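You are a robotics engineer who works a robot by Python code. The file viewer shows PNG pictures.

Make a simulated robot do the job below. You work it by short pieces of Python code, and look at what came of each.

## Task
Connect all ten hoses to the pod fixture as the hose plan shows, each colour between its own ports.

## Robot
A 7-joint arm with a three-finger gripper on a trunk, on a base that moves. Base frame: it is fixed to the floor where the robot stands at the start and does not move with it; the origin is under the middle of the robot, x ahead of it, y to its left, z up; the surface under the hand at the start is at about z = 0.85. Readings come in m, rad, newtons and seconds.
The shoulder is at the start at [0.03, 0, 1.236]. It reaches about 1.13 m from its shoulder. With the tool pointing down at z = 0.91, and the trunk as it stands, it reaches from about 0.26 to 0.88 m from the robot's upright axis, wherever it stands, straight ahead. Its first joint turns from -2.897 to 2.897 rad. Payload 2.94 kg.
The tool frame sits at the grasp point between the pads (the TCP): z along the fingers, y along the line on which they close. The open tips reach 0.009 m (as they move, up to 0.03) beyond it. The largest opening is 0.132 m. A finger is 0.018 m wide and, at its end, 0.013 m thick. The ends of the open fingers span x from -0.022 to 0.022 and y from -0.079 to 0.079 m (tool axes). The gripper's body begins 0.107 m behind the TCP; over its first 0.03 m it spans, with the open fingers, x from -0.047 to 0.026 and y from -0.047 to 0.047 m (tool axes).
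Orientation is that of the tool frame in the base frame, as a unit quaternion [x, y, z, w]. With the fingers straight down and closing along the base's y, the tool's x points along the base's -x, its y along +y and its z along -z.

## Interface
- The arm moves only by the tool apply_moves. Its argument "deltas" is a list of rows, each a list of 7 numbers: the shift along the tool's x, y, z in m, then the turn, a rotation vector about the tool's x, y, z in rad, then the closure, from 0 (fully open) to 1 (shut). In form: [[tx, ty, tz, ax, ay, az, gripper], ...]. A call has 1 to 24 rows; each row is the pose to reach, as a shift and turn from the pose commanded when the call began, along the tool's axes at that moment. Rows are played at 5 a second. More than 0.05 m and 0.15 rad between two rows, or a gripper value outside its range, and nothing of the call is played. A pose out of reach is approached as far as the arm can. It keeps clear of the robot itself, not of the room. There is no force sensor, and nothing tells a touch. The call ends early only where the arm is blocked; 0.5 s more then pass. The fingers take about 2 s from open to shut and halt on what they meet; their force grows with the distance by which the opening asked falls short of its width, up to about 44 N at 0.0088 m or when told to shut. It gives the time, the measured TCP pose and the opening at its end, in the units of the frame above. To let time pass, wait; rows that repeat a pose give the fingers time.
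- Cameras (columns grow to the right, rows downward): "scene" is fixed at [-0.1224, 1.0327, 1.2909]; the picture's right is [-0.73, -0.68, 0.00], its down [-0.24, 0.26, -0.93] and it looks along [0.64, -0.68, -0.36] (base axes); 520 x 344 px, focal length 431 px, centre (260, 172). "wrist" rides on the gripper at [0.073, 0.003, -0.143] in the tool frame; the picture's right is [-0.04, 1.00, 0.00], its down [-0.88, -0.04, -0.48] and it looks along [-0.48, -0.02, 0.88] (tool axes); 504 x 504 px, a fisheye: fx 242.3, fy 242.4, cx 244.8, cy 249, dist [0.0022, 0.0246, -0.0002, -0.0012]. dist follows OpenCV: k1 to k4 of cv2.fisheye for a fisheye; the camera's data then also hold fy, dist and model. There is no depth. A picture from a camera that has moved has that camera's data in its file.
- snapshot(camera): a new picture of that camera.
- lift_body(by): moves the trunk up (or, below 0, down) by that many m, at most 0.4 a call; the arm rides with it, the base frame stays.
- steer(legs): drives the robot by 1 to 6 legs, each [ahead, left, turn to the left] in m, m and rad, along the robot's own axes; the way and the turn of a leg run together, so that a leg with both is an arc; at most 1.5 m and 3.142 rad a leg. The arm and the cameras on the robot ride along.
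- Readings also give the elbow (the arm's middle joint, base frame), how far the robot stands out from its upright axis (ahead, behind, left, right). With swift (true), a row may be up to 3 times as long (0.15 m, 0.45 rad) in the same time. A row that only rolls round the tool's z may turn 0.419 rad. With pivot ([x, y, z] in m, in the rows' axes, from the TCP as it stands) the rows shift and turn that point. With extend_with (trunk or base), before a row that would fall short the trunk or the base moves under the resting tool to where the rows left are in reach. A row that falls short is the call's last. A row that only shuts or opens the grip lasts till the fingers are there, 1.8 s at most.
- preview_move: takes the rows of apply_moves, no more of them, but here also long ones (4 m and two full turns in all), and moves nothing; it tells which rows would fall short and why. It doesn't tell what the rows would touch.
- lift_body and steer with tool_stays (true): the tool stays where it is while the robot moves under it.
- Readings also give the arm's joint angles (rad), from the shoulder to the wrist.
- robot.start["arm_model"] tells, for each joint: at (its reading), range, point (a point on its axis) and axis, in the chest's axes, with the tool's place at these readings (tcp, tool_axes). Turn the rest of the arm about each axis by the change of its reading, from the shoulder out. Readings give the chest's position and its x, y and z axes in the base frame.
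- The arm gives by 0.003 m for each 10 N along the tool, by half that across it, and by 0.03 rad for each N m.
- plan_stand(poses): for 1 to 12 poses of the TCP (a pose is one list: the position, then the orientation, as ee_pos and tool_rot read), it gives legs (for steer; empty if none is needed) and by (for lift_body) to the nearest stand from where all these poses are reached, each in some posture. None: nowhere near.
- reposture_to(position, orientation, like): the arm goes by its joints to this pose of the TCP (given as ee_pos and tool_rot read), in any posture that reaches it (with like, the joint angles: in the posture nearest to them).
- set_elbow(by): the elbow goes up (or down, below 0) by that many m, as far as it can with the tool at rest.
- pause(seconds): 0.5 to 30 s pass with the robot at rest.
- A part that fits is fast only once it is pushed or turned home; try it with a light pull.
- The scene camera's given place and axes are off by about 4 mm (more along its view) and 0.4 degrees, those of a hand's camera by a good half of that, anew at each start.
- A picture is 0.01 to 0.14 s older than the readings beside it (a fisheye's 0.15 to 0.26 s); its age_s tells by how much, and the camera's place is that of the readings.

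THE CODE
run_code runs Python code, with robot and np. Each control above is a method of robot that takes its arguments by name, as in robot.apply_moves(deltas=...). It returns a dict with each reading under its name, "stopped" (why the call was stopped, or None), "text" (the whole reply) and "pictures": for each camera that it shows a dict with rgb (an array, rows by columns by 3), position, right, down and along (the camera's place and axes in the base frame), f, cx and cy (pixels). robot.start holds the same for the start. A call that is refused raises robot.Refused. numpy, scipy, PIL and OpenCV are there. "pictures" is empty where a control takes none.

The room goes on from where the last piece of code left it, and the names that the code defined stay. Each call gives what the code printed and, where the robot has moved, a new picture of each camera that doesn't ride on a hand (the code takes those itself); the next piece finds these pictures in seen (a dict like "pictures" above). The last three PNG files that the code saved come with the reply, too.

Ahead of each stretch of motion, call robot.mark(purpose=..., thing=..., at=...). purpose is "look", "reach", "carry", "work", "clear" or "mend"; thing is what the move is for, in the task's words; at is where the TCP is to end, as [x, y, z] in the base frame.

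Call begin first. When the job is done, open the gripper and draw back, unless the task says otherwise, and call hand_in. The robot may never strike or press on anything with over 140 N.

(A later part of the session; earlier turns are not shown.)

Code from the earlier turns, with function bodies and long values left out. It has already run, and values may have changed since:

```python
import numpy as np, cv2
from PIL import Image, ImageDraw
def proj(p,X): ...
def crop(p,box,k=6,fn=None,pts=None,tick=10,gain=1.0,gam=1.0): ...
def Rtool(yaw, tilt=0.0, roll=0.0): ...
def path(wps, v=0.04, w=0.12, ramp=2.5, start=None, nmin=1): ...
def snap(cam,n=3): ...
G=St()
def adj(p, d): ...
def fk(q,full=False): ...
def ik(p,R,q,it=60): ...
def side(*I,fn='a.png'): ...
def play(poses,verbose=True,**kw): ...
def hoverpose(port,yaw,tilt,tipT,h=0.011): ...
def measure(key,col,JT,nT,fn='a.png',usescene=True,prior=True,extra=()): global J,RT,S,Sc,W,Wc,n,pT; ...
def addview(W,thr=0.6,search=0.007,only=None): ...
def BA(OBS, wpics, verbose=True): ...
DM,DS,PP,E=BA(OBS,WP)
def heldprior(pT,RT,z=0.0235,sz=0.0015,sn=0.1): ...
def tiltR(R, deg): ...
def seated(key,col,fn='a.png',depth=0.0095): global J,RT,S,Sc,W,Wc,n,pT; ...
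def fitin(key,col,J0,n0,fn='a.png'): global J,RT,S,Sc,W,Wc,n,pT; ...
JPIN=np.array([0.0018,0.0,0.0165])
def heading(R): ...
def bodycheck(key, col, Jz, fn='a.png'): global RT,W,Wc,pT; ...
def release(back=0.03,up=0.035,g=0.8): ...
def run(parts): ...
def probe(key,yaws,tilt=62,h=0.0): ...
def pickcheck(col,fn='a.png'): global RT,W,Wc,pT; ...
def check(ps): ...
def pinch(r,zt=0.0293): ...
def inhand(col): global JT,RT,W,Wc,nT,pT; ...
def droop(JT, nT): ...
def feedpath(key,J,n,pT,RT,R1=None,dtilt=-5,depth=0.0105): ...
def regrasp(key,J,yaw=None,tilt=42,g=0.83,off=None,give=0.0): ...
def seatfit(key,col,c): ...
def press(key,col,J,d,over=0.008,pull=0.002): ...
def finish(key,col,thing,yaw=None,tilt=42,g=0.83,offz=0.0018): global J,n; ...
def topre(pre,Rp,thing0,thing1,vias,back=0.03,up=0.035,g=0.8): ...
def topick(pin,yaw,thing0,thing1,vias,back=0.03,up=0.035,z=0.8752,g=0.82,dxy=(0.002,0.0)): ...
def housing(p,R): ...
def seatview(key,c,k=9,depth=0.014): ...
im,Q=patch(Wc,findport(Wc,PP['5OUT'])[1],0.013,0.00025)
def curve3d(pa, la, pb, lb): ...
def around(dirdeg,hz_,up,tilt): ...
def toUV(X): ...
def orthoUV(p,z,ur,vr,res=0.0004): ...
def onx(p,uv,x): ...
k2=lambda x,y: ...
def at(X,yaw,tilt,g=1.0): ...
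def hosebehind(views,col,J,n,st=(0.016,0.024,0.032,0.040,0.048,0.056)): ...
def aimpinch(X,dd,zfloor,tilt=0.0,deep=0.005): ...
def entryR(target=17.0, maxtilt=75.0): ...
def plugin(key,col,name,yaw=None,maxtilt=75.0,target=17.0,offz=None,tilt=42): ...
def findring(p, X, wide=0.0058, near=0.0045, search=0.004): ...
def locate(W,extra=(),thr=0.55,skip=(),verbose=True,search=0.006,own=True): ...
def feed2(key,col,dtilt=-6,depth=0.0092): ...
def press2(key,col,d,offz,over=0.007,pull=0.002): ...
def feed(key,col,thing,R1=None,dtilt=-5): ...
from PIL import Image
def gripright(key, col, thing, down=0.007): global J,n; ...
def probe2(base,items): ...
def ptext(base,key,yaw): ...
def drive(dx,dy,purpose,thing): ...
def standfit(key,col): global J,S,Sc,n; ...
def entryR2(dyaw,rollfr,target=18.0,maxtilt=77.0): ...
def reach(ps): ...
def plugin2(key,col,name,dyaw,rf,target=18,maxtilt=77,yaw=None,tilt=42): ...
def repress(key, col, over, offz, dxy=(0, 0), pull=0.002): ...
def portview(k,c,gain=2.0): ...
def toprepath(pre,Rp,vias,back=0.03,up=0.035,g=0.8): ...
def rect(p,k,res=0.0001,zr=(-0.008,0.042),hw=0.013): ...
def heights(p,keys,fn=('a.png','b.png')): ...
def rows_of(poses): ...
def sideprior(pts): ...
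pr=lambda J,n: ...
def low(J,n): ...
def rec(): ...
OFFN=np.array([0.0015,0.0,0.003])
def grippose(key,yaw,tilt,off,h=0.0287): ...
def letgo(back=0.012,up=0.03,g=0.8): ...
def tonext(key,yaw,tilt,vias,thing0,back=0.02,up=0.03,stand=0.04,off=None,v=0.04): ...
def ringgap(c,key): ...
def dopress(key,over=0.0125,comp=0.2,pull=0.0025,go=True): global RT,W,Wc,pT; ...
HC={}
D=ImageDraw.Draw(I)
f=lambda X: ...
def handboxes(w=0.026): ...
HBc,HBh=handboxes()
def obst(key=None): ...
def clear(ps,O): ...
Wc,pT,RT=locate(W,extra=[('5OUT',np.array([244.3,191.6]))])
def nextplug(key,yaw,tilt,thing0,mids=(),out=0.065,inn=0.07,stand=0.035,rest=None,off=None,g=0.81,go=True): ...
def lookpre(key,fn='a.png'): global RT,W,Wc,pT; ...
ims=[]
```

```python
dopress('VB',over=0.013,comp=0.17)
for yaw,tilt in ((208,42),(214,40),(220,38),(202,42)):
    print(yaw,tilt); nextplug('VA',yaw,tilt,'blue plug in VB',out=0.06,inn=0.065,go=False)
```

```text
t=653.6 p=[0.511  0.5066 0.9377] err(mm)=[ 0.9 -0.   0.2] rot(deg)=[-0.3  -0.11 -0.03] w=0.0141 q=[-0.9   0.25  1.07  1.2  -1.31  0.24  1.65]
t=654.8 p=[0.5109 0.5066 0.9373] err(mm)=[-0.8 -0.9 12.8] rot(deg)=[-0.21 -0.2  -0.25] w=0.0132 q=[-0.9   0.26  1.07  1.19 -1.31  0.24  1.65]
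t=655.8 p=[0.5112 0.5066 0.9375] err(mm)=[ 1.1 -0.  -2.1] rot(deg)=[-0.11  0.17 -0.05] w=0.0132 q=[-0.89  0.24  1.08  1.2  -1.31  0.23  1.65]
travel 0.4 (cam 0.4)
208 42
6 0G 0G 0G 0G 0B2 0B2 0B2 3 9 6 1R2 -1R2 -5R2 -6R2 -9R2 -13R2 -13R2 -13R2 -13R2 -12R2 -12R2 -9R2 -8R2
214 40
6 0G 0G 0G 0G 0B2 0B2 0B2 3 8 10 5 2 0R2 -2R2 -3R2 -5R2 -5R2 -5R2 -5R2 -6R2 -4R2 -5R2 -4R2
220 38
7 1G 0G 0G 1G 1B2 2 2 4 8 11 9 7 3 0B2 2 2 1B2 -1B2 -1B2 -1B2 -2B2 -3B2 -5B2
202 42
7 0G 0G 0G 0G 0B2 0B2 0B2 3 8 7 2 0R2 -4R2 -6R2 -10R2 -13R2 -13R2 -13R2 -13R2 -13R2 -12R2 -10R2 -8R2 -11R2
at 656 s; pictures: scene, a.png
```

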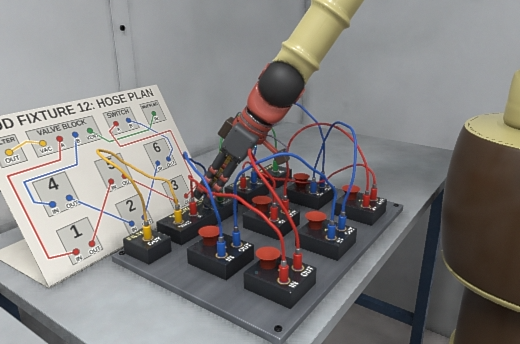

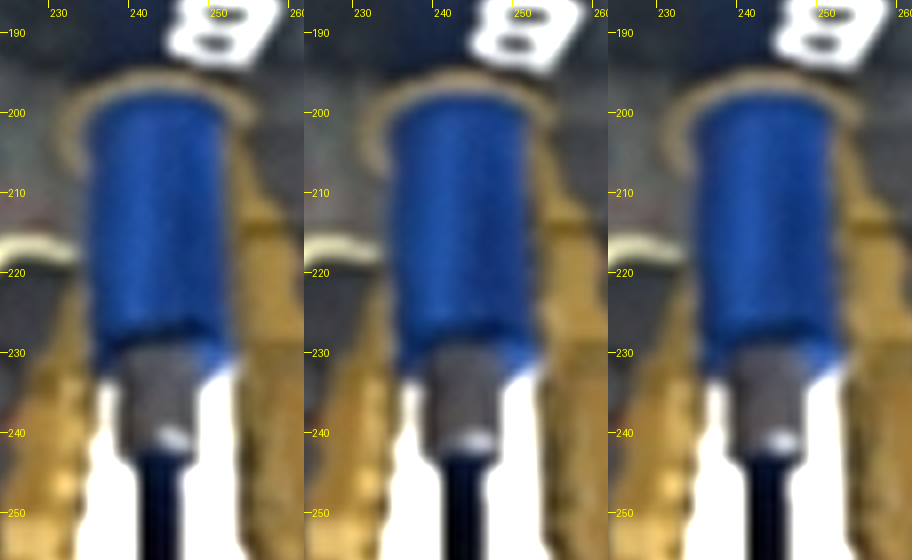

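```python
if nextplug('VA',217,39,'blue plug in VB',out=0.058,inn=0.062): lookpre('VA')
ims=[]
for k in ('VENT','VB','VAC','FOUT'):
    u=proj(Wc,PP[k]); ims.append(crop(Wc,(u[0]-20,u[1]-14,u[0]+26,u[1]+42),7,gain=1.6,tick=0))
side(*ims,fn='b.png')
```

```text
6 0G 0G 0G 0G 1B2 1B2 1B2 5 9 8 6 3 1B2 1R2 -1R2 -1R2 -1R2 -1R2 -2R2 -1R2 -2B2 -3B2
t=657.8 p=[0.4949 0.4934 0.9683] err(mm)=[-0.4 -1.   2.3] rot(deg)=[-0.11  0.17 -0.05] w=0.0250 q=[-0.9   0.16  1.05  1.3  -1.27  0.24  1.61]
t=659.7 p=[0.488  0.5349 0.9637] err(mm)=[1.4 0.9 0.1] rot(deg)=[-0.35 -0.05 -0.01] w=0.0250 q=[-0.93  0.1   1.23  1.15 -1.54  0.18  1.76]
locate ['VA'] shift [0.7 0.7 1.4] rms 0.08
ring 0.46 true-cmd [1.3 1.  1.9]
at 660 s; pictures: scene, a.png, b.png
```

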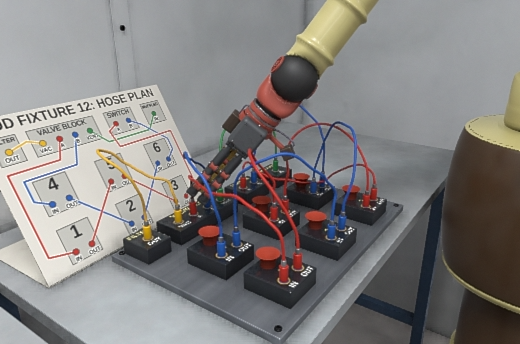

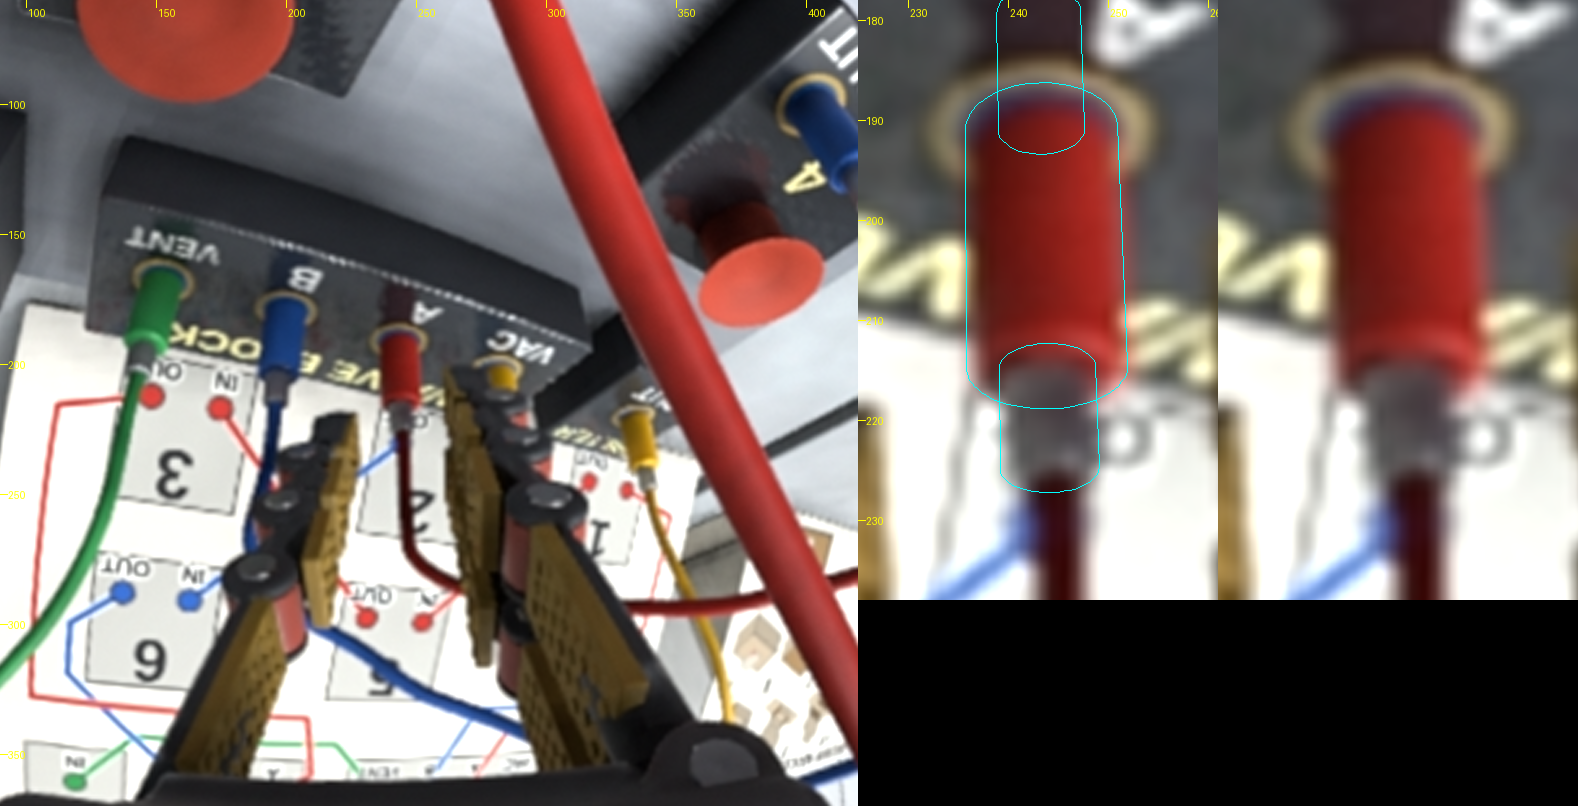

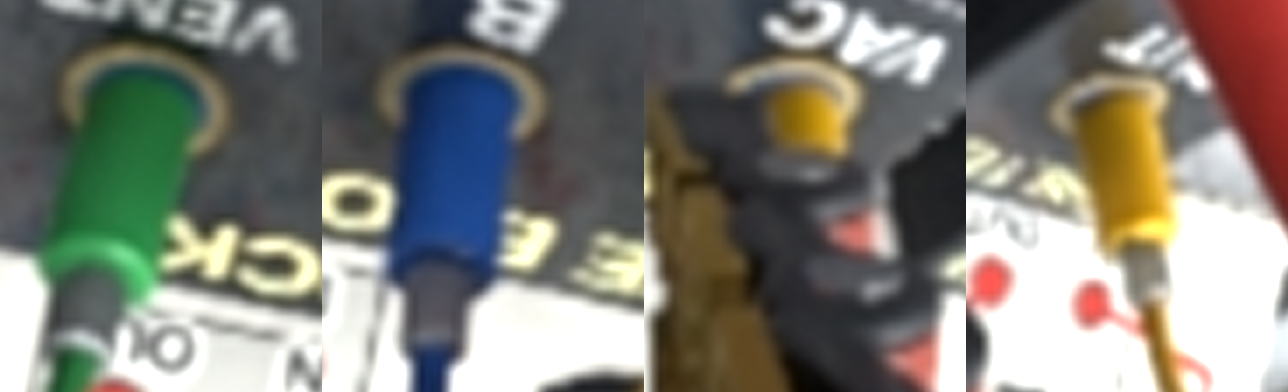

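```python
import inspect
dopress('VA',over=0.013,comp=0.17)
print(G.p,G.w)
```

```text
t=662.4 p=[0.5057 0.5468 0.9369] err(mm)=[ 1.3  0.5 -0. ] rot(deg)=[-0.18 -0.11 -0.09] w=0.0133 q=[-0.92  0.18  1.25  1.04 -1.55  0.17  1.76]
t=663.5 p=[0.5055 0.5463 0.9356] err(mm)=[-0.4 -1.1 11.7] rot(deg)=[-0.1  -0.35 -0.08] w=0.0133 q=[-0.92  0.2   1.25  1.02 -1.55  0.18  1.76]
t=664.3 p=[0.5058 0.5464 0.9358] err(mm)=[ 1.4  0.1 -3.6] rot(deg)=[-0.25 -0.02  0.03] w=0.0133 q=[-0.92  0.18  1.25  1.04 -1.54  0.17  1.75]
travel 0.0 (cam -1.5)
[0.5058 0.5464 0.9358] 0.0133
at 664 s; pictures: scene, a.png
```

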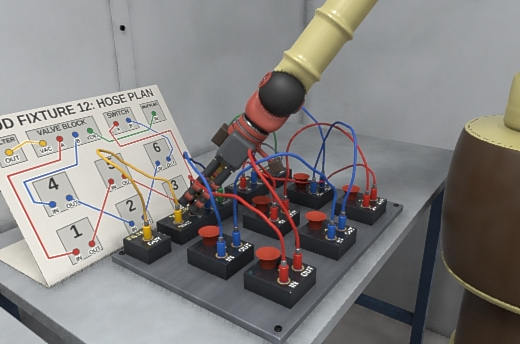

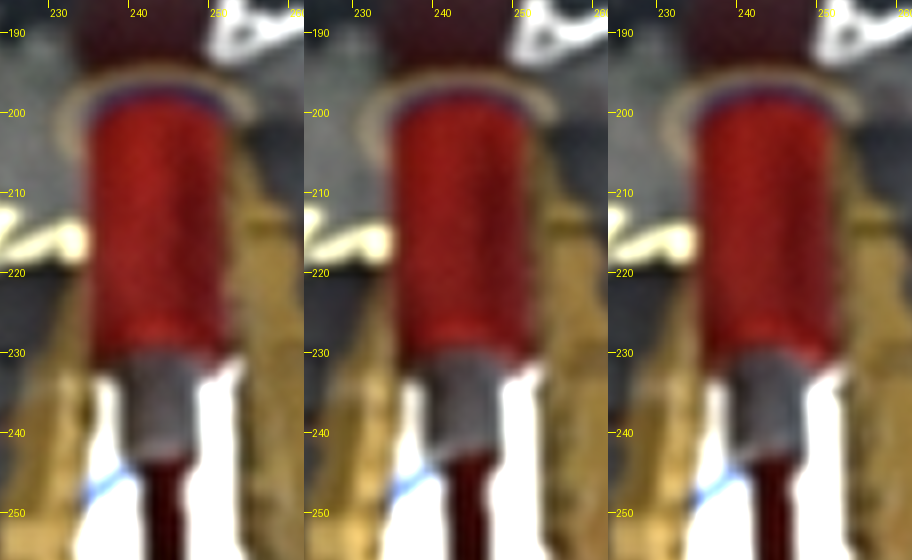

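```python
for yaw,tilt in [(270,42),(250,40),(230,40),(217,39),(200,38),(180,38),(160,38),(130,36),(110,34)]:
    p,R=grippose('VAC',yaw,tilt,OFFN); O=obst('VAC')
    cs=[clear([(p+OFFN-s*R[:,2],R)],O) for s in (0.065,0.05,0.035,0.02,0.01,0)]
    print(yaw,tilt,' '.join('%d%s'%(c[0]*1000,c[1]) for c in cs))
S=snap('scene',4); Sc=adj(S,DS); heights(Sc,['VAC','FOUT','VA','1IN','1OUT','2IN','2OUT','4IN','4OUT','5IN'])
W=snap('wrist',3); Image.fromarray(W['rgb'].astype(np.uint8)).resize((1008,1008),Image.BICUBIC).save('c.png')
```

```text
270 42 -3R1 -2R1 -2R1 0R1 0R1 0R1
250 40 -9B2 -4B2 -9B2 -8B2 -6B2 -8B2
230 40 -7R1 -6R1 -10R1 -7R1 -10R1 -10R1
217 39 -8R1 -11R1 -6R1 -12R1 -12R1 -13R2
200 38 -9R1 -10R1 -12R1 -12R1 -12R1 -14R1
180 38 -14B2 -15B2 -10B2 -14B2 -18B2 -23B2
160 38 -5R1 -5R1 -8B2 -20B2 -26B2 -33B2
130 36 -3B2 -3B2 -3B2 -5B2 -11B2 -15B2
110 34 0Y 0Y -3Y -3Y -3Y -3B2
at 664 s; pictures: a.png, b.png, c.png
```

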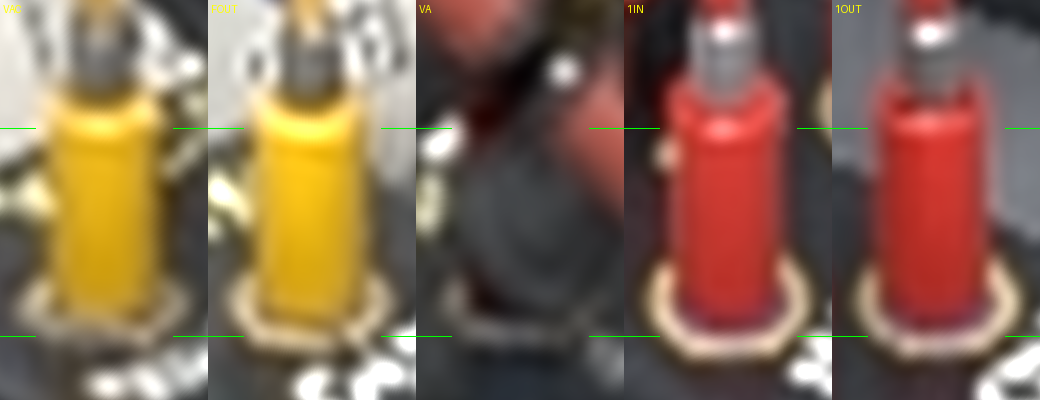

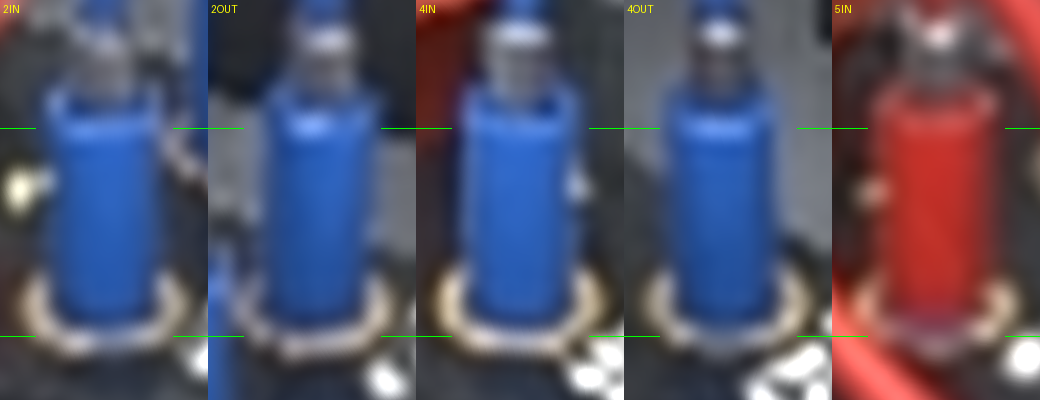

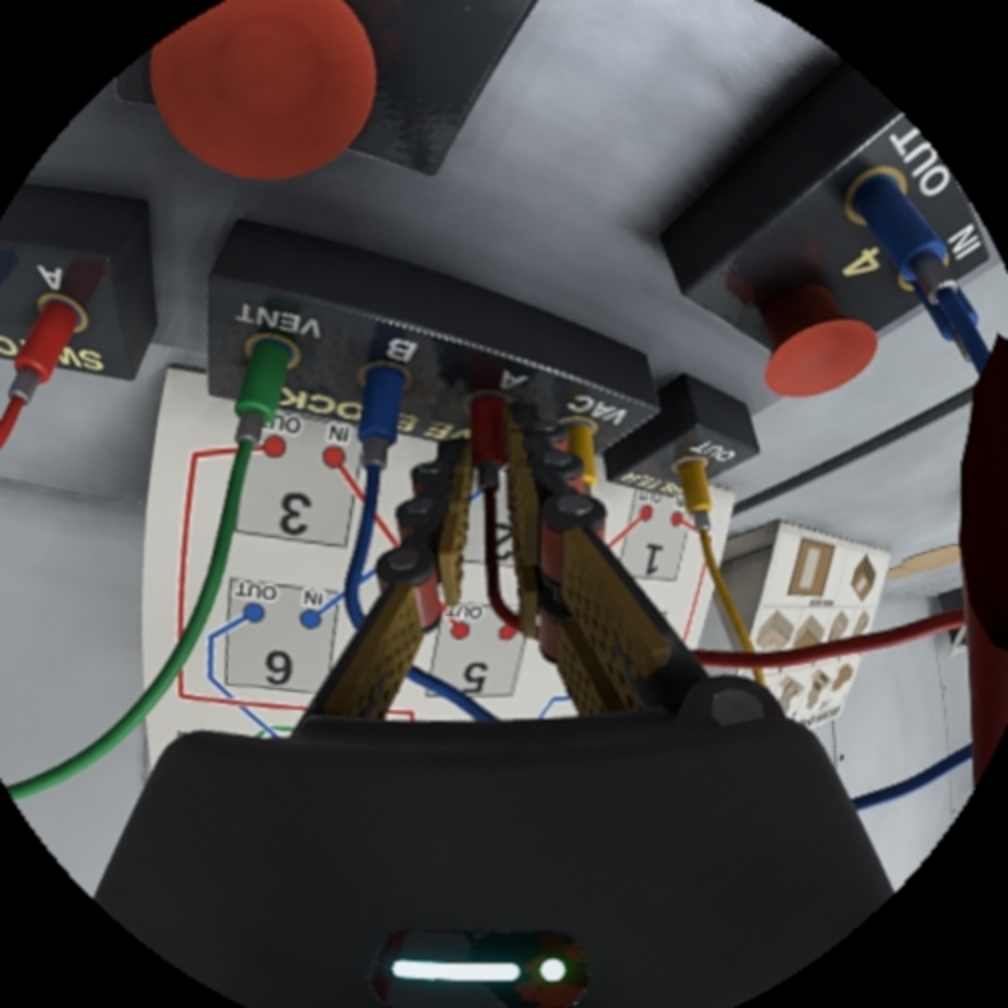

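```python
c0=G.cp+[0,0,-0.0025]; R=G.cR; g=0.81
a=[(c0,R,g)]*3
p1=path([(c0-0.045*R[:,2],R,g)],start=a[-1],v=0.025,w=0.13,ramp=1.5)
if check(a+p1):
    run([(('clear','red plug in VALVE A'),a+p1)])
W=snap('wrist',6); c=locate(W,verbose=True); cV=c
Image.fromarray(W['rgb'].astype(np.uint8)).resize((1008,1008),Image.BICUBIC).save('c.png')
side(*[portview(k,c) for k in ('VENT','VB','VA','VAC','FOUT')],fn='a.png')
```

```text
t=666.3 p=[0.4819 0.529  0.9739] err(mm)=[ 0.2 -0.3  2. ] rot(deg)=[-0.32  0.07  0.14] w=0.0254 q=[-0.93  0.06  1.24  1.17 -1.5   0.18  1.72]
locate [] shift [0. 0. 0.] rms 0.00
at 666 s; pictures: scene, c.png, a.png
```

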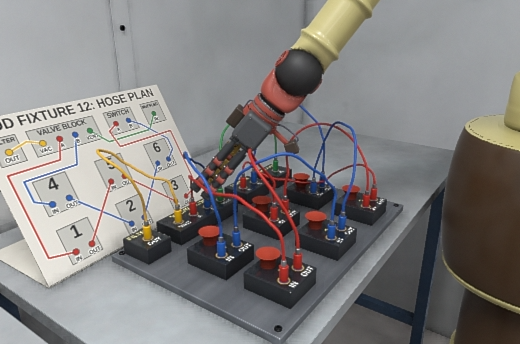

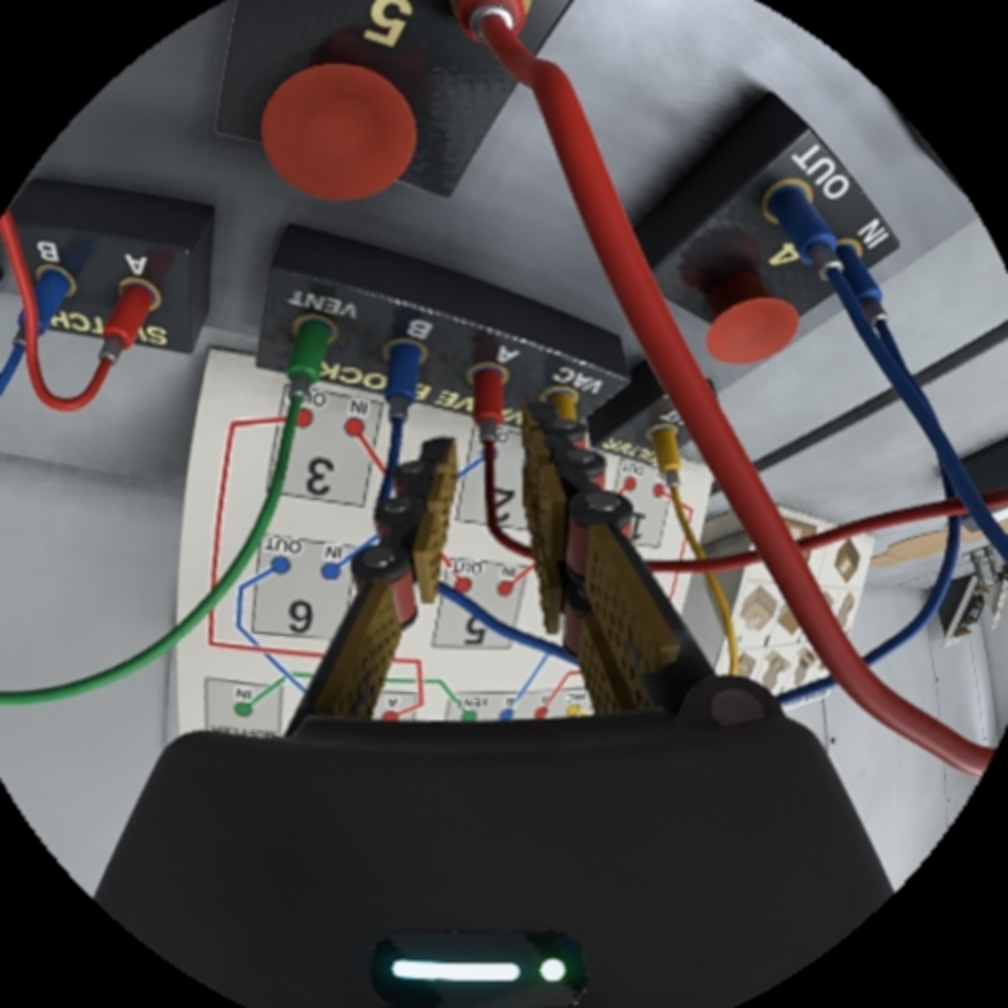

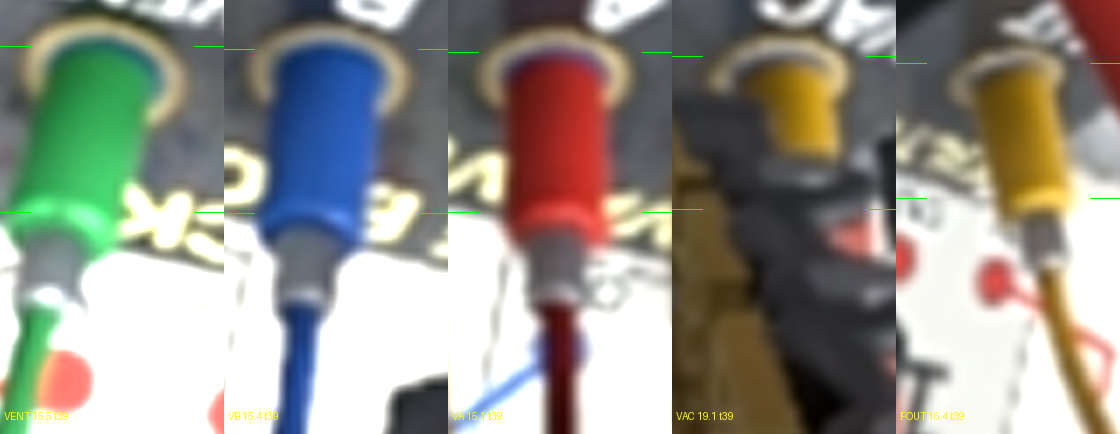

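```python
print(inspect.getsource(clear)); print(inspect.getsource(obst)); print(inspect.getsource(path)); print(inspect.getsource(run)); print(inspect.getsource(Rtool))
def plan2d(extra=None,fn='a.png'):
    I=Image.new('RGB',(1400,760),(255,255,255)); D=ImageDraw.Draw(I)
    cols={'Y':(200,170,0),'R':(220,0,0),'B':(0,0,220),'G':(0,150,0)}
    top=lambda q:(700-(q[1]-0.15)*1150,740-(q[0]-0.1)*1300)
    sd=lambda q:(1380-(q[0]-0.1)*1200,700-(q[2]-0.85)*1600)
    for k,c in HC.items():
        c=np.asarray(c)
        D.line([top(q) for q in c],fill=cols[k[0]],width=3); D.line([sd(q) for q in c],fill=cols[k[0]],width=2)
        i=c[:,2].argmax(); D.text(top(c[i]),'%s %.3f'%(k,c[i,2]),fill=(0,0,0)); D.text(sd(c[i]),k,fill=(0,0,0))
    for k,q in PP.items():
        u=top(q); D.ellipse([u[0]-8,u[1]-8,u[0]+8,u[1]+8],outline=(0,0,0)); D.text((u[0]-10,u[1]+10),k,fill=(0,0,0))
    I.save(fn)
plan2d()
S=snap('scene',4); Sc=adj(S,DS)
im=Image.fromarray(S['rgb'].astype(np.uint8)).resize((520*4,344*4),Image.BICUBIC); D=ImageDraw.Draw(im)
for k,c in HC.items():
    for q in np.asarray(c)[::3]:
        u=(proj(Sc,q)+0.5)*4; D.ellipse([u[0]-1.5,u[1]-1.5,u[0]+1.5,u[1]+1.5],fill=(0,255,0))
im.crop((320,320,1640,1280)).save('b.png')
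```

```text
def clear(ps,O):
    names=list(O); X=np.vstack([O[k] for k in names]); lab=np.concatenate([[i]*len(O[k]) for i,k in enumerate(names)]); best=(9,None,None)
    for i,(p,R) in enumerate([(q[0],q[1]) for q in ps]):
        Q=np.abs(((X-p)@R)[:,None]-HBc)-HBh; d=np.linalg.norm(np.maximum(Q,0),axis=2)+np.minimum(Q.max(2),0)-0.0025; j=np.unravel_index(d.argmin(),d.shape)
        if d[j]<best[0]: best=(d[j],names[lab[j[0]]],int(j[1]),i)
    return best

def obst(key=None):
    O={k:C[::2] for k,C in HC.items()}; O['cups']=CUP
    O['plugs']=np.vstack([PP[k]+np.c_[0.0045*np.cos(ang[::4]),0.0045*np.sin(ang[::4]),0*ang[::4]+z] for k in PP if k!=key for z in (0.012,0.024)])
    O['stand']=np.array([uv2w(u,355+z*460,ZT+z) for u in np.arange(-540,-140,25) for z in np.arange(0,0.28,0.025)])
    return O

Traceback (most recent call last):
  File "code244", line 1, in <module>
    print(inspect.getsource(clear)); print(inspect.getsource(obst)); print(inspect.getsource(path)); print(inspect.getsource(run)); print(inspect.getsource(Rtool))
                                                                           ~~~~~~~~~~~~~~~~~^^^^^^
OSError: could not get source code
at 666 s; pictures: none, as the robot has not moved
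```

```python
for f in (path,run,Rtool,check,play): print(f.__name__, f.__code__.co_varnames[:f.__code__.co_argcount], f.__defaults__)
print(np.round(HBc,3),np.round(HBh,3))
def plan2d(extra=None,fn='a.png'):
    I=Image.new('RGB',(1400,760),(255,255,255)); D=ImageDraw.Draw(I)
    cols={'Y':(200,170,0),'R':(220,0,0),'B':(0,0,220),'G':(0,150,0)}
    top=lambda q:(700-(q[1]-0.15)*1150,740-(q[0]-0.1)*1300)
    sd=lambda q:(1380-(q[0]-0.1)*1200,700-(q[2]-0.85)*1600)
    for k,c in HC.items():
        c=np.asarray(c)
        D.line([top(q) for q in c],fill=cols[k[0]],width=3); D.line([sd(q) for q in c],fill=cols[k[0]],width=2)
        i=c[:,2].argmax(); D.text(top(c[i]),'%s %.3f'%(k,c[i,2]),fill=(0,0,0)); D.text(sd(c[i]),k,fill=(0,0,0))
    for k,q in PP.items():
        u=top(q); D.ellipse([u[0]-8,u[1]-8,u[0]+8,u[1]+8],outline=(0,0,0)); D.text((u[0]-10,u[1]+10),k,fill=(0,0,0))
    I.save(fn)
plan2d()
S=snap('scene',4); Sc=adj(S,DS)
im=Image.fromarray(S['rgb'].astype(np.uint8)).resize((520*4,344*4),Image.BICUBIC); D=ImageDraw.Draw(im)
for k,c in HC.items():
    for q in np.asarray(c)[::3]:
        u=(proj(Sc,q)+0.5)*4; D.ellipse([u[0]-1.5,u[1]-1.5,u[0]+1.5,u[1]+1.5],fill=(0,255,0))
im.crop((320,320,1640,1280)).save('b.png')
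```

```text
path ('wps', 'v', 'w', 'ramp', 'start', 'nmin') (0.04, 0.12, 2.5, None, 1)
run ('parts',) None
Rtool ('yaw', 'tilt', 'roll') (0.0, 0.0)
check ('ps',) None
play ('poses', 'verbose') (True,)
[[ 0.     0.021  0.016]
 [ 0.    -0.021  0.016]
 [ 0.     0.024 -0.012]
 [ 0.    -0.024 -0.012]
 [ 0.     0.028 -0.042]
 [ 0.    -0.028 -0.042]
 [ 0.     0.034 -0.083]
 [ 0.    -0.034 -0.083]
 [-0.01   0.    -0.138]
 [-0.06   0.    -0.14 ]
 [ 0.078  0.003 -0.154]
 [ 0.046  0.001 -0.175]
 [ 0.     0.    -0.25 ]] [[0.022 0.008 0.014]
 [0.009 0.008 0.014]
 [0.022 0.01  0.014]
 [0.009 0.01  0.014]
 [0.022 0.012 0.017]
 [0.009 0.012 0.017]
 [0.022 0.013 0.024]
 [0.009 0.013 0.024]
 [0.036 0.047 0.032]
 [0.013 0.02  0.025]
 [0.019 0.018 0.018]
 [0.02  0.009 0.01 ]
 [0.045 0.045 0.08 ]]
at 666 s; pictures: a.png, b.png
```

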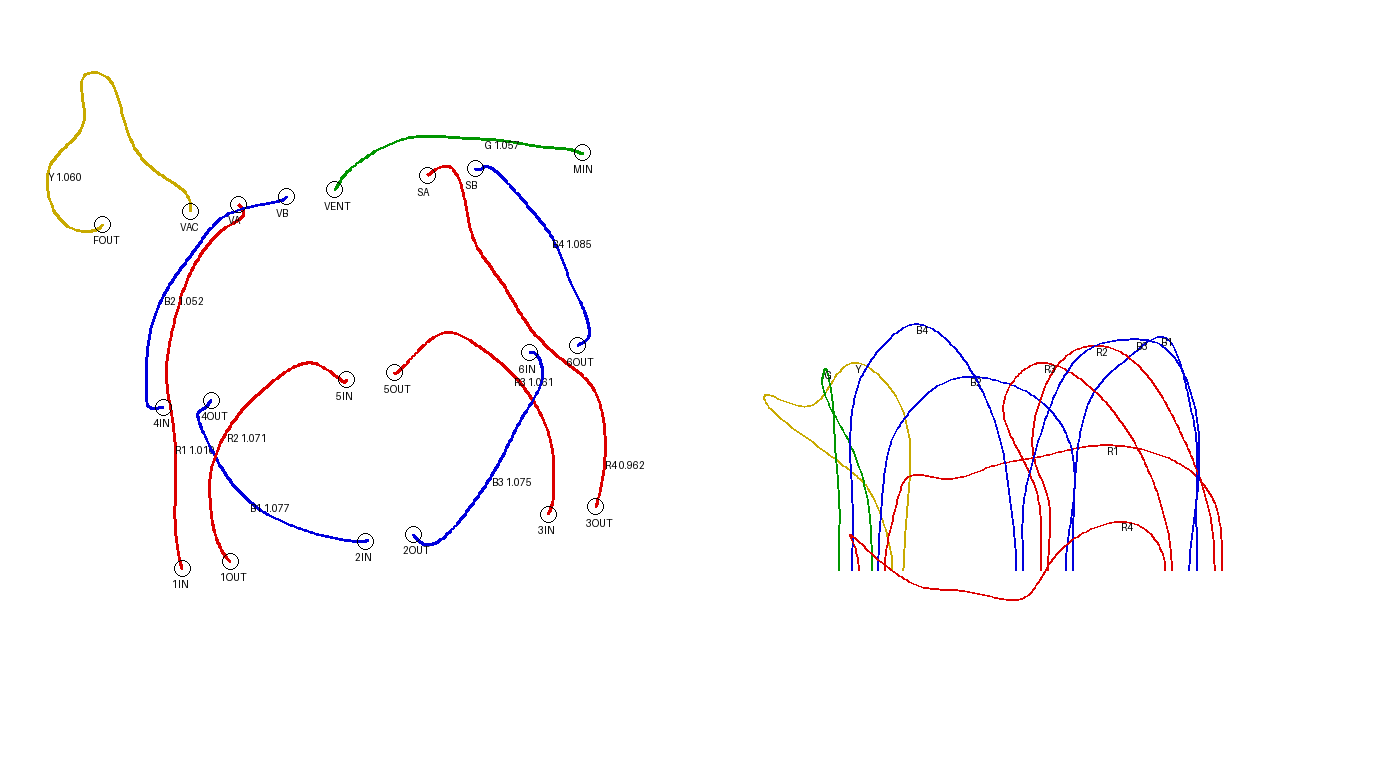

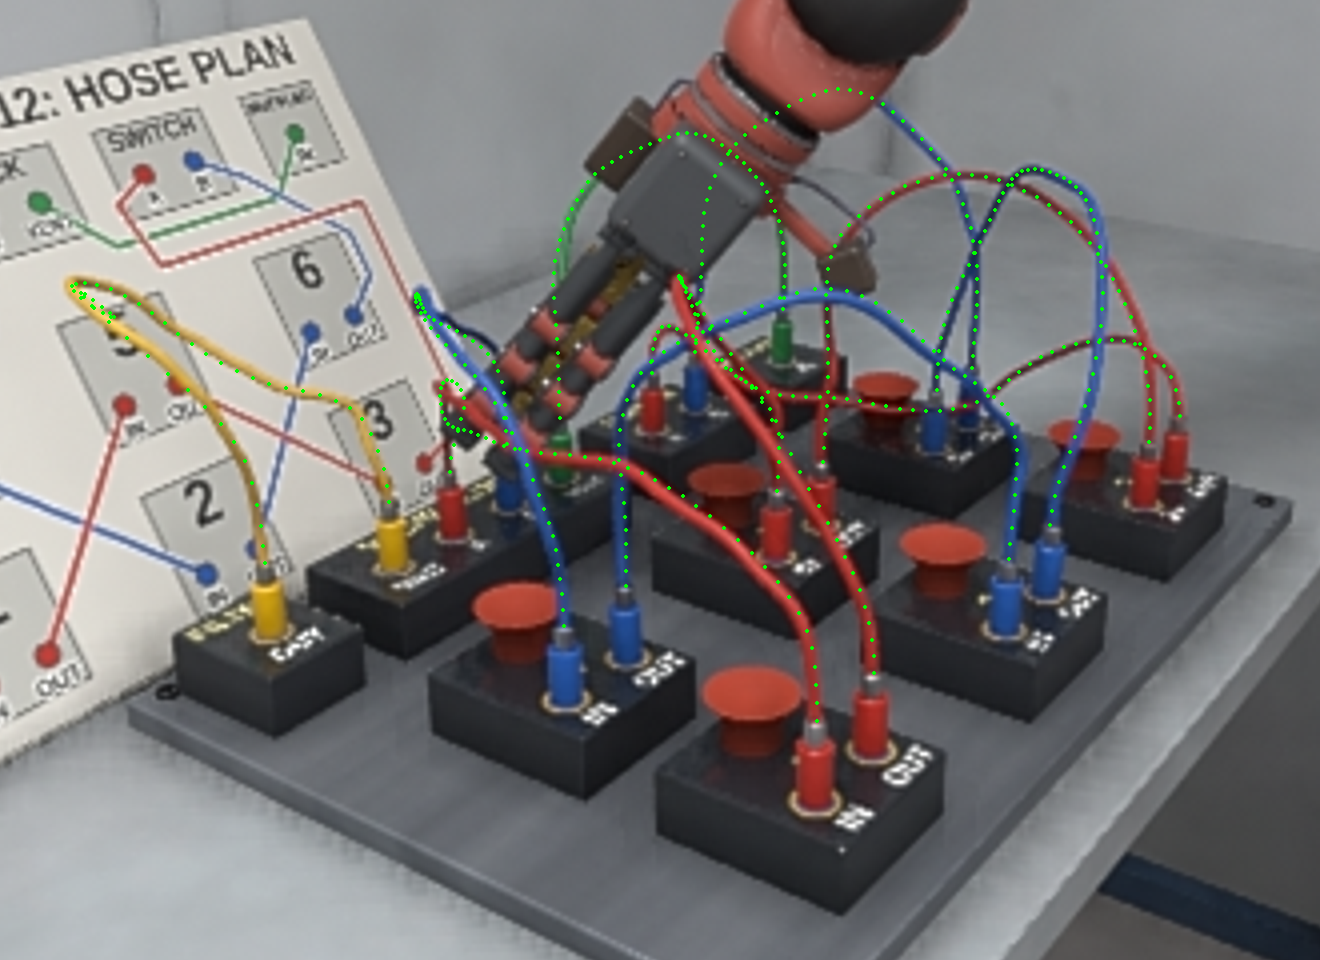

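```python
O=obst('VAC'); res=[]
for yaw in range(90,135,4):
    for tilt in (26,30,34,38,42,46,50,55):
        p,R=grippose('VAC',yaw,tilt,OFFN)
        cs=[clear([(p+OFFN-s*R[:,2],R)],O) for s in (0.16,0.13,0.1,0.08,0.065,0.05,0.035,0.02,0.01,0)]
        res.append((min(c[0] for c in cs),yaw,tilt,' '.join('%d%s/%d'%(c[0]*1000,c[1],c[2]) for c in cs)))
for r in sorted(res,reverse=True)[:10]: print(r[1:])
print(OFFN,JPIN)
heights(Sc,['VAC','VA','FOUT','5IN','1IN','1OUT','2IN','2OUT','4IN','4OUT'])
```

```text
(110, 34, '5Y/0 4Y/2 2Y/4 0Y/6 0Y/0 0Y/0 -3Y/8 -3Y/8 -3Y/8 -3B2/8')
(134, 55, '34B2/1 22Y/0 14Y/0 11Y/2 9Y/2 5Y/4 3Y/6 -3B2/8 -3B2/8 -3B2/8')
(106, 34, '5Y/0 2Y/4 1Y/6 0Y/6 -1Y/0 -1Y/0 -3Y/2 -4Y/4 -4Y/4 -4Y/4')
(114, 34, '7Y/0 4Y/2 2Y/4 0Y/6 0Y/6 0Y/6 -2Y/8 -3Y/8 -3Y/8 -5B2/8')
(110, 30, '15Y/0 14Y/2 13Y/6 4Y/0 -2Y/0 -2Y/0 -3Y/2 -3Y/2 -5Y/4 -5Y/4')
(114, 30, '15Y/0 14Y/2 12Y/4 5Y/0 0Y/0 0Y/0 -2Y/2 -2Y/4 -3Y/4 -6B2/8')
(102, 34, '4Y/2 1Y/4 0Y/6 0Y/6 -3Y/0 -4Y/8 -4Y/2 -6Y/4 -6Y/4 -6Y/4')
(118, 34, '11Y/0 5Y/0 2Y/4 2Y/4 0Y/6 0Y/6 0Y/6 -2Y/8 -2Y/8 -7B2/8')
(114, 26, '21B2/1 15B2/3 9B2/5 4Y/0 -4Y/0 -4Y/0 -5Y/2 -4Y/2 -6Y/4 -7B2/8')
(106, 30, '16Y/0 13Y/4 11Y/6 2Y/0 -3Y/0 -3Y/0 -5Y/2 -4Y/4 -7Y/4 -7Y/4')
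[0.0015 0.     0.003 ] [0.0018 0.     0.0165]
at 666 s; pictures: a.png, b.png
```

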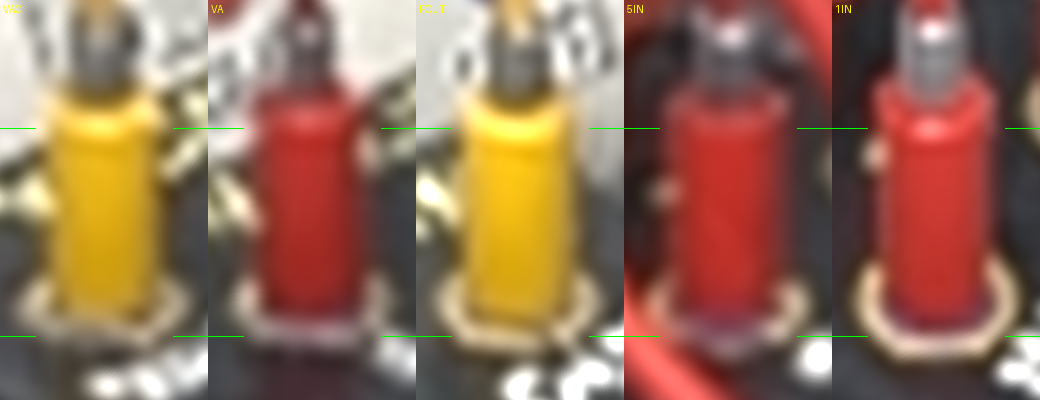

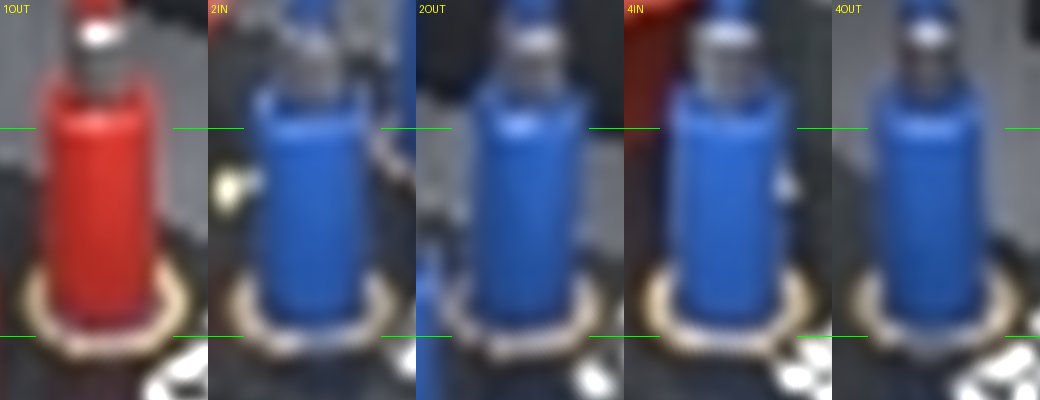

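```python
res=[]
for yaw in range(116,146,2):
    for tilt in (48,52,56,60,64,68):
        p,R=grippose('VAC',yaw,tilt,OFFN)
        cs=[clear([(p+OFFN-s*R[:,2],R)],O) for s in (0.13,0.1,0.08,0.065,0.05,0.035,0.02,0.01,0)]
        res.append((min(c[0] for c in cs),yaw,tilt,' '.join('%d%s/%d'%(c[0]*1000,c[1],c[2]) for c in cs)))
for r in sorted(res,reverse=True)[:12]: print(r[1:])
for yaw,tilt in ((110,34),(132,56),(130,64)):
    p,R=grippose('VAC',yaw,tilt,OFFN)
    ps=path([(G.cp-0.1*G.cR[:,2],G.cR,g),(np.array([0.42,0.60,1.12]),Rtool(165,42),g),(p-0.15*R[:,2],R,g),(p,R,g)],v=0.05,w=0.15,ramp=1)
    print(yaw,tilt,len(ps),check(ps))
```

```text
(140, 68, '32B2/5 23Y/0 20Y/0 16Y/2 15Y/2 6B2/8 6B2/8 6B2/8 3Y/6')
(142, 68, '26B2/5 23B2/7 16B2/7 16B2/7 12B2/8 2B2/8 2B2/8 2B2/8 2B2/8')
(140, 64, '26R1/1 22Y/0 18B2/7 16Y/2 13B2/8 1B2/8 1B2/8 1B2/8 1B2/8')
(138, 68, '35R1/1 20Y/0 18Y/0 14Y/2 13Y/2 8Y/4 8Y/4 4Y/6 0Y/6')
(138, 64, '29R1/1 20Y/0 17Y/2 13Y/2 11Y/4 6B2/8 4B2/8 2Y/6 0Y/6')
(144, 68, '21B2/5 18B2/7 12B2/7 12B2/7 8B2/8 0B2/8 0B2/8 0B2/8 0B2/8')
(136, 68, '34Y/0 18Y/0 16Y/0 11Y/2 10Y/4 6Y/4 6Y/4 2Y/6 -1Y/6')
(136, 64, '30Y/0 17Y/0 14Y/2 11Y/2 9Y/4 6Y/4 4Y/6 0Y/6 -1Y/6')
(136, 60, '27Y/0 17Y/0 13Y/2 11Y/2 8Y/4 5B2/8 1B2/8 0Y/6 -1Y/6')
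(138, 60, '25R1/1 19Y/0 16Y/2 13Y/2 11Y/4 1B2/8 -1B2/8 -1B2/8 -1B2/8')
(142, 64, '21B2/5 17B2/7 13B2/7 13B2/7 9B2/8 -2B2/8 -3B2/8 -3B2/8 -3B2/8')
(134, 60, '24Y/0 14Y/0 11Y/2 9Y/2 5Y/4 3Y/4 0Y/6 -2Y/6 -3Y/6')
preview would fall short: row 14, 15, 16, 17 (row 14: the arm is stretched; short by 0.01 m and 0.07 rad; another posture of the arm reaches the last pose; with extend_with the robot looks for a place from which the rows are in reach)
110 34 19 False
preview would fall short: row 13, 14, 15 (row 13: the arm is stretched; short by 0.016 m and 0.07 rad; another posture of the arm reaches the last pose; with extend_with the robot looks for a place from which the rows are in reach)
132 56 17 False
preview would fall short: row 13, 14, 15, 16 (row 13: the arm is stretched; short by 0.036 m and 0.14 rad; the last pose is in reach with the trunk moved by -0.05 m; with extend_with the robot looks for a place from which the rows are in reach)
130 64 17 False
at 666 s; pictures: scene
```

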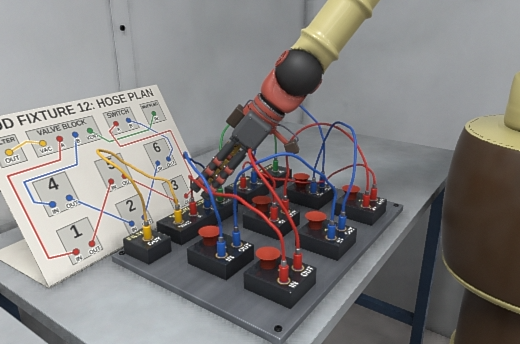

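```python
from scipy.spatial.transform import Rotation as Rot
for yaw,tilt in ((140,68),(142,68),(144,68),(146,70),(144,72),(148,72),(140,64),(142,64)):
    p,R=grippose('VAC',yaw,tilt,OFFN)
    cs=[clear([(p+OFFN-s*R[:,2],R)],O) for s in (0.13,0.1,0.08,0.065,0.05,0.035,0.02,0.01,0)]
    ps=path([(G.cp-0.1*G.cR[:,2],G.cR,g),(np.array([0.41,0.60,1.12]),Rtool(175,45),g),(p-0.12*R[:,2]+[0,0,0.03],R,g),(p-0.07*R[:,2],R,g),(p,R,g)],v=0.05,w=0.15,ramp=1)
    print(yaw,tilt,' '.join('%d%s/%d'%(c[0]*1000,c[1],c[2]) for c in cs)); print('  ',len(ps),check(ps))
p,R=grippose('VAC',141,68,OFFN)
P=[list(map(float,p-s*R[:,2]))+list(map(float,Rot.from_matrix(R).as_quat())) for s in (0,0.06,0.12)]
r=robot.plan_stand(poses=P); print(r['text'])
```

```text
140 68 32B2/5 23Y/0 20Y/0 16Y/2 15Y/2 6B2/8 6B2/8 6B2/8 3Y/6
   16 True
142 68 26B2/5 23B2/7 16B2/7 16B2/7 12B2/8 2B2/8 2B2/8 2B2/8 2B2/8
   16 True
144 68 21B2/5 18B2/7 12B2/7 12B2/7 8B2/8 0B2/8 0B2/8 0B2/8 0B2/8
   16 True
146 70 19B2/5 16B2/5 8B2/7 8B2/7 6B2/8 -3B2/8 -3B2/8 -3B2/8 -3B2/8
   16 True
144 72 27B2/5 22B2/5 15B2/7 15B2/7 11B2/8 2B2/8 2B2/8 2B2/8 1R1/8
   16 True
148 72 17B2/5 12B2/5 5B2/7 5B2/7 5B2/7 -5B2/8 -5B2/8 -5B2/8 -5B2/8
   16 True
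140 64 26R1/1 22Y/0 18B2/7 16Y/2 13B2/8 1B2/8 1B2/8 1B2/8 1B2/8
   16 True
142 64 21B2/5 17B2/7 13B2/7 13B2/7 9B2/8 -2B2/8 -3B2/8 -3B2/8 -3B2/8
   16 True
legs: [[0.0, 0.225, 0.0]]
by: 0.0
at 666 s; pictures: scene
```

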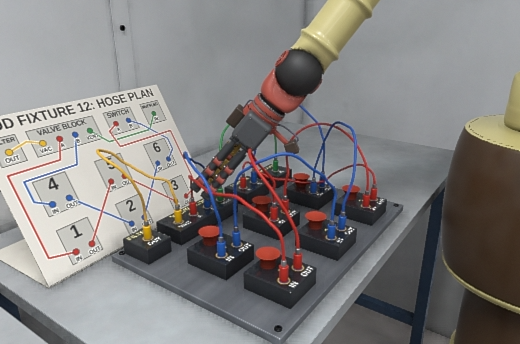

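```python
am=robot.start['arm_model']; print(am)
print({k:v for k,v in G.r.items() if k not in ('pictures','text')})
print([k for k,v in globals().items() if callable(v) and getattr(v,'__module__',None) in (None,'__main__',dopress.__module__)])
```

```text
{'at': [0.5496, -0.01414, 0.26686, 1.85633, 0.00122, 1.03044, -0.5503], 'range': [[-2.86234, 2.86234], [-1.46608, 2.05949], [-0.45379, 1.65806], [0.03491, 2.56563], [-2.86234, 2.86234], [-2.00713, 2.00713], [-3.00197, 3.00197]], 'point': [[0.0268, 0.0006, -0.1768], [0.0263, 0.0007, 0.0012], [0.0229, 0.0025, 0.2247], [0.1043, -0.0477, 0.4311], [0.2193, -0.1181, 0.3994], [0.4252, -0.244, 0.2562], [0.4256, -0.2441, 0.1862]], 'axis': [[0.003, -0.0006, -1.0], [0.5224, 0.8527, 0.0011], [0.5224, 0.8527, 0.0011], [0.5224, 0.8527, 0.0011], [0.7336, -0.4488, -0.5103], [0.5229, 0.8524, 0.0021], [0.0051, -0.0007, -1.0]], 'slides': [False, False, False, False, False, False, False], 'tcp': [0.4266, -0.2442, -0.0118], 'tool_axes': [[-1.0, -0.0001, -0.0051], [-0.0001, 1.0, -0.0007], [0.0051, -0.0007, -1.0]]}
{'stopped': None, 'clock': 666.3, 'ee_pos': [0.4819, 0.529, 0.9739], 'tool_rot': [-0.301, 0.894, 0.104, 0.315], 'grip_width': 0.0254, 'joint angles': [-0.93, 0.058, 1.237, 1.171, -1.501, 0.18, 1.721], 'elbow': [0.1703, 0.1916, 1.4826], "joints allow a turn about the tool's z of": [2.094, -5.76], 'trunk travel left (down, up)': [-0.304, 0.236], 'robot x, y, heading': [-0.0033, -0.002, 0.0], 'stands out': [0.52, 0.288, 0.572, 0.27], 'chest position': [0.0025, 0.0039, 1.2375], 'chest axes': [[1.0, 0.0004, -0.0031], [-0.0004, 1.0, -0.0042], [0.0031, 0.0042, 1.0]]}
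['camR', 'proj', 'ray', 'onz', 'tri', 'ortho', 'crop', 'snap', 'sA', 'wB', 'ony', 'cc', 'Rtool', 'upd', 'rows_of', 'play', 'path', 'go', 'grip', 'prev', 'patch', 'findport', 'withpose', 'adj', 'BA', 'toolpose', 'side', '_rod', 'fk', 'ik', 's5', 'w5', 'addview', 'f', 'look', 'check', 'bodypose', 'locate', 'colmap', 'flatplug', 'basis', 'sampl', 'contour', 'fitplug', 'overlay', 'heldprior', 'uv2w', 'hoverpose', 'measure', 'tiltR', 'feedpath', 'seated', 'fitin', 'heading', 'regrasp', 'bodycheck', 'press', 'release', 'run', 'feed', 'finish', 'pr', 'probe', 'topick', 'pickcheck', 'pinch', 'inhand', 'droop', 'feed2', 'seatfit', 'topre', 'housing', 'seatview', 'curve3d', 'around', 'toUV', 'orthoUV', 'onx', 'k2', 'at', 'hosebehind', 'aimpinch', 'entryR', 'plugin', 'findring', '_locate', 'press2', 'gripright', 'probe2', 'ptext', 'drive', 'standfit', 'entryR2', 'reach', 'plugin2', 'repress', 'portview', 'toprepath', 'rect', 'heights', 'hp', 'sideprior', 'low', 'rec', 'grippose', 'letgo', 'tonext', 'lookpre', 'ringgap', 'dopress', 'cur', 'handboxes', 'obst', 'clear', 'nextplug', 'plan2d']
at 666 s; pictures: none, as the robot has not moved
```

```python
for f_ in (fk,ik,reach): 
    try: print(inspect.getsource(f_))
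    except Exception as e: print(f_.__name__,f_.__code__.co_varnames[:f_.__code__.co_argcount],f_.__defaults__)
q=np.array(G.r['joint angles']); o=fk(q); print(type(o),[np.round(x,3) for x in o])
p,R=grippose('VAC',140,68,OFFN)
ps=path([(G.cp-0.1*G.cR[:,2],G.cR,g),(np.array([0.41,0.60,1.12]),Rtool(175,45),g),(p-0.12*R[:,2]+[0,0,0.03],R,g),(p-0.07*R[:,2],R,g),(p,R,g)],v=0.05,w=0.15,ramp=1)
r=robot.preview_move(deltas=rows_of(ps)); print(r['text'])
```

```text
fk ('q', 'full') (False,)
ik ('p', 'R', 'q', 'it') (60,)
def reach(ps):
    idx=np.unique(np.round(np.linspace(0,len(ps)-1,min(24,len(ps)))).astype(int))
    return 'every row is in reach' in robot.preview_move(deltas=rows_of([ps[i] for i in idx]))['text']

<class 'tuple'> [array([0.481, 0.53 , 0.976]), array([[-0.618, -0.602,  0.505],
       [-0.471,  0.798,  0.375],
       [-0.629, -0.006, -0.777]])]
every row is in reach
at 666 s; pictures: scene
```

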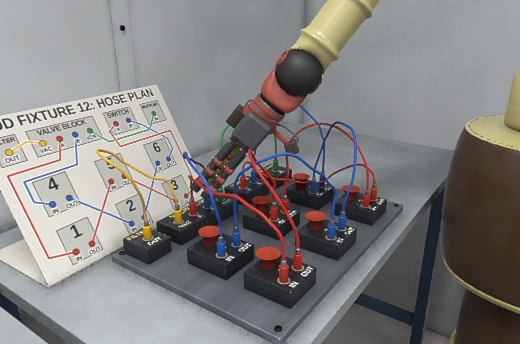

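```python
o=fk(q,True); print(len(o)); 
for x in o: print(np.round(np.array(x),3).tolist())
qq=q.copy()
for (pp,RR,_) in ps:
    r_=ik(pp,RR,qq); qq=r_[0] if isinstance(r_,tuple) else r_
print(np.round(qq,2)); o=fk(qq,True)
for x in o: print(np.round(np.array(x),3).tolist())
```

```text
4
[0.481, 0.53, 0.976]
[[-0.618, -0.602, 0.505], [-0.471, 0.798, 0.375], [-0.629, -0.006, -0.777]]
[[0.029, 0.004, 1.061], [0.029, 0.005, 1.239], [0.037, 0.016, 1.462], [0.172, 0.198, 1.482], [0.241, 0.29, 1.404], [0.345, 0.429, 1.184], [0.381, 0.456, 1.13]]
[[-0.0, -0.005, -1.0], [-0.802, 0.598, -0.003], [-0.802, 0.598, -0.003], [-0.802, 0.598, -0.003], [0.374, 0.498, -0.783], [-0.521, -0.586, -0.621], [0.505, 0.375, -0.777]]
[-1.22  1.34  0.46  0.28 -1.06  1.66  2.18]
[0.494, 0.603, 0.929]
[[-0.287, 0.643, 0.71], [0.241, 0.766, -0.596], [-0.927, 0.0, -0.375]]
[[0.029, 0.004, 1.061], [0.029, 0.005, 1.239], [0.103, 0.21, 1.288], [0.174, 0.405, 1.196], [0.22, 0.533, 1.167], [0.304, 0.762, 1.029], [0.353, 0.721, 1.003]]
[[-0.0, -0.005, -1.0], [-0.94, 0.341, -0.001], [-0.94, 0.341, -0.001], [-0.94, 0.341, -0.001], [0.297, 0.819, -0.491], [-0.602, -0.238, -0.762], [0.71, -0.596, -0.375]]
at 666 s; pictures: none, as the robot has not moved
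```

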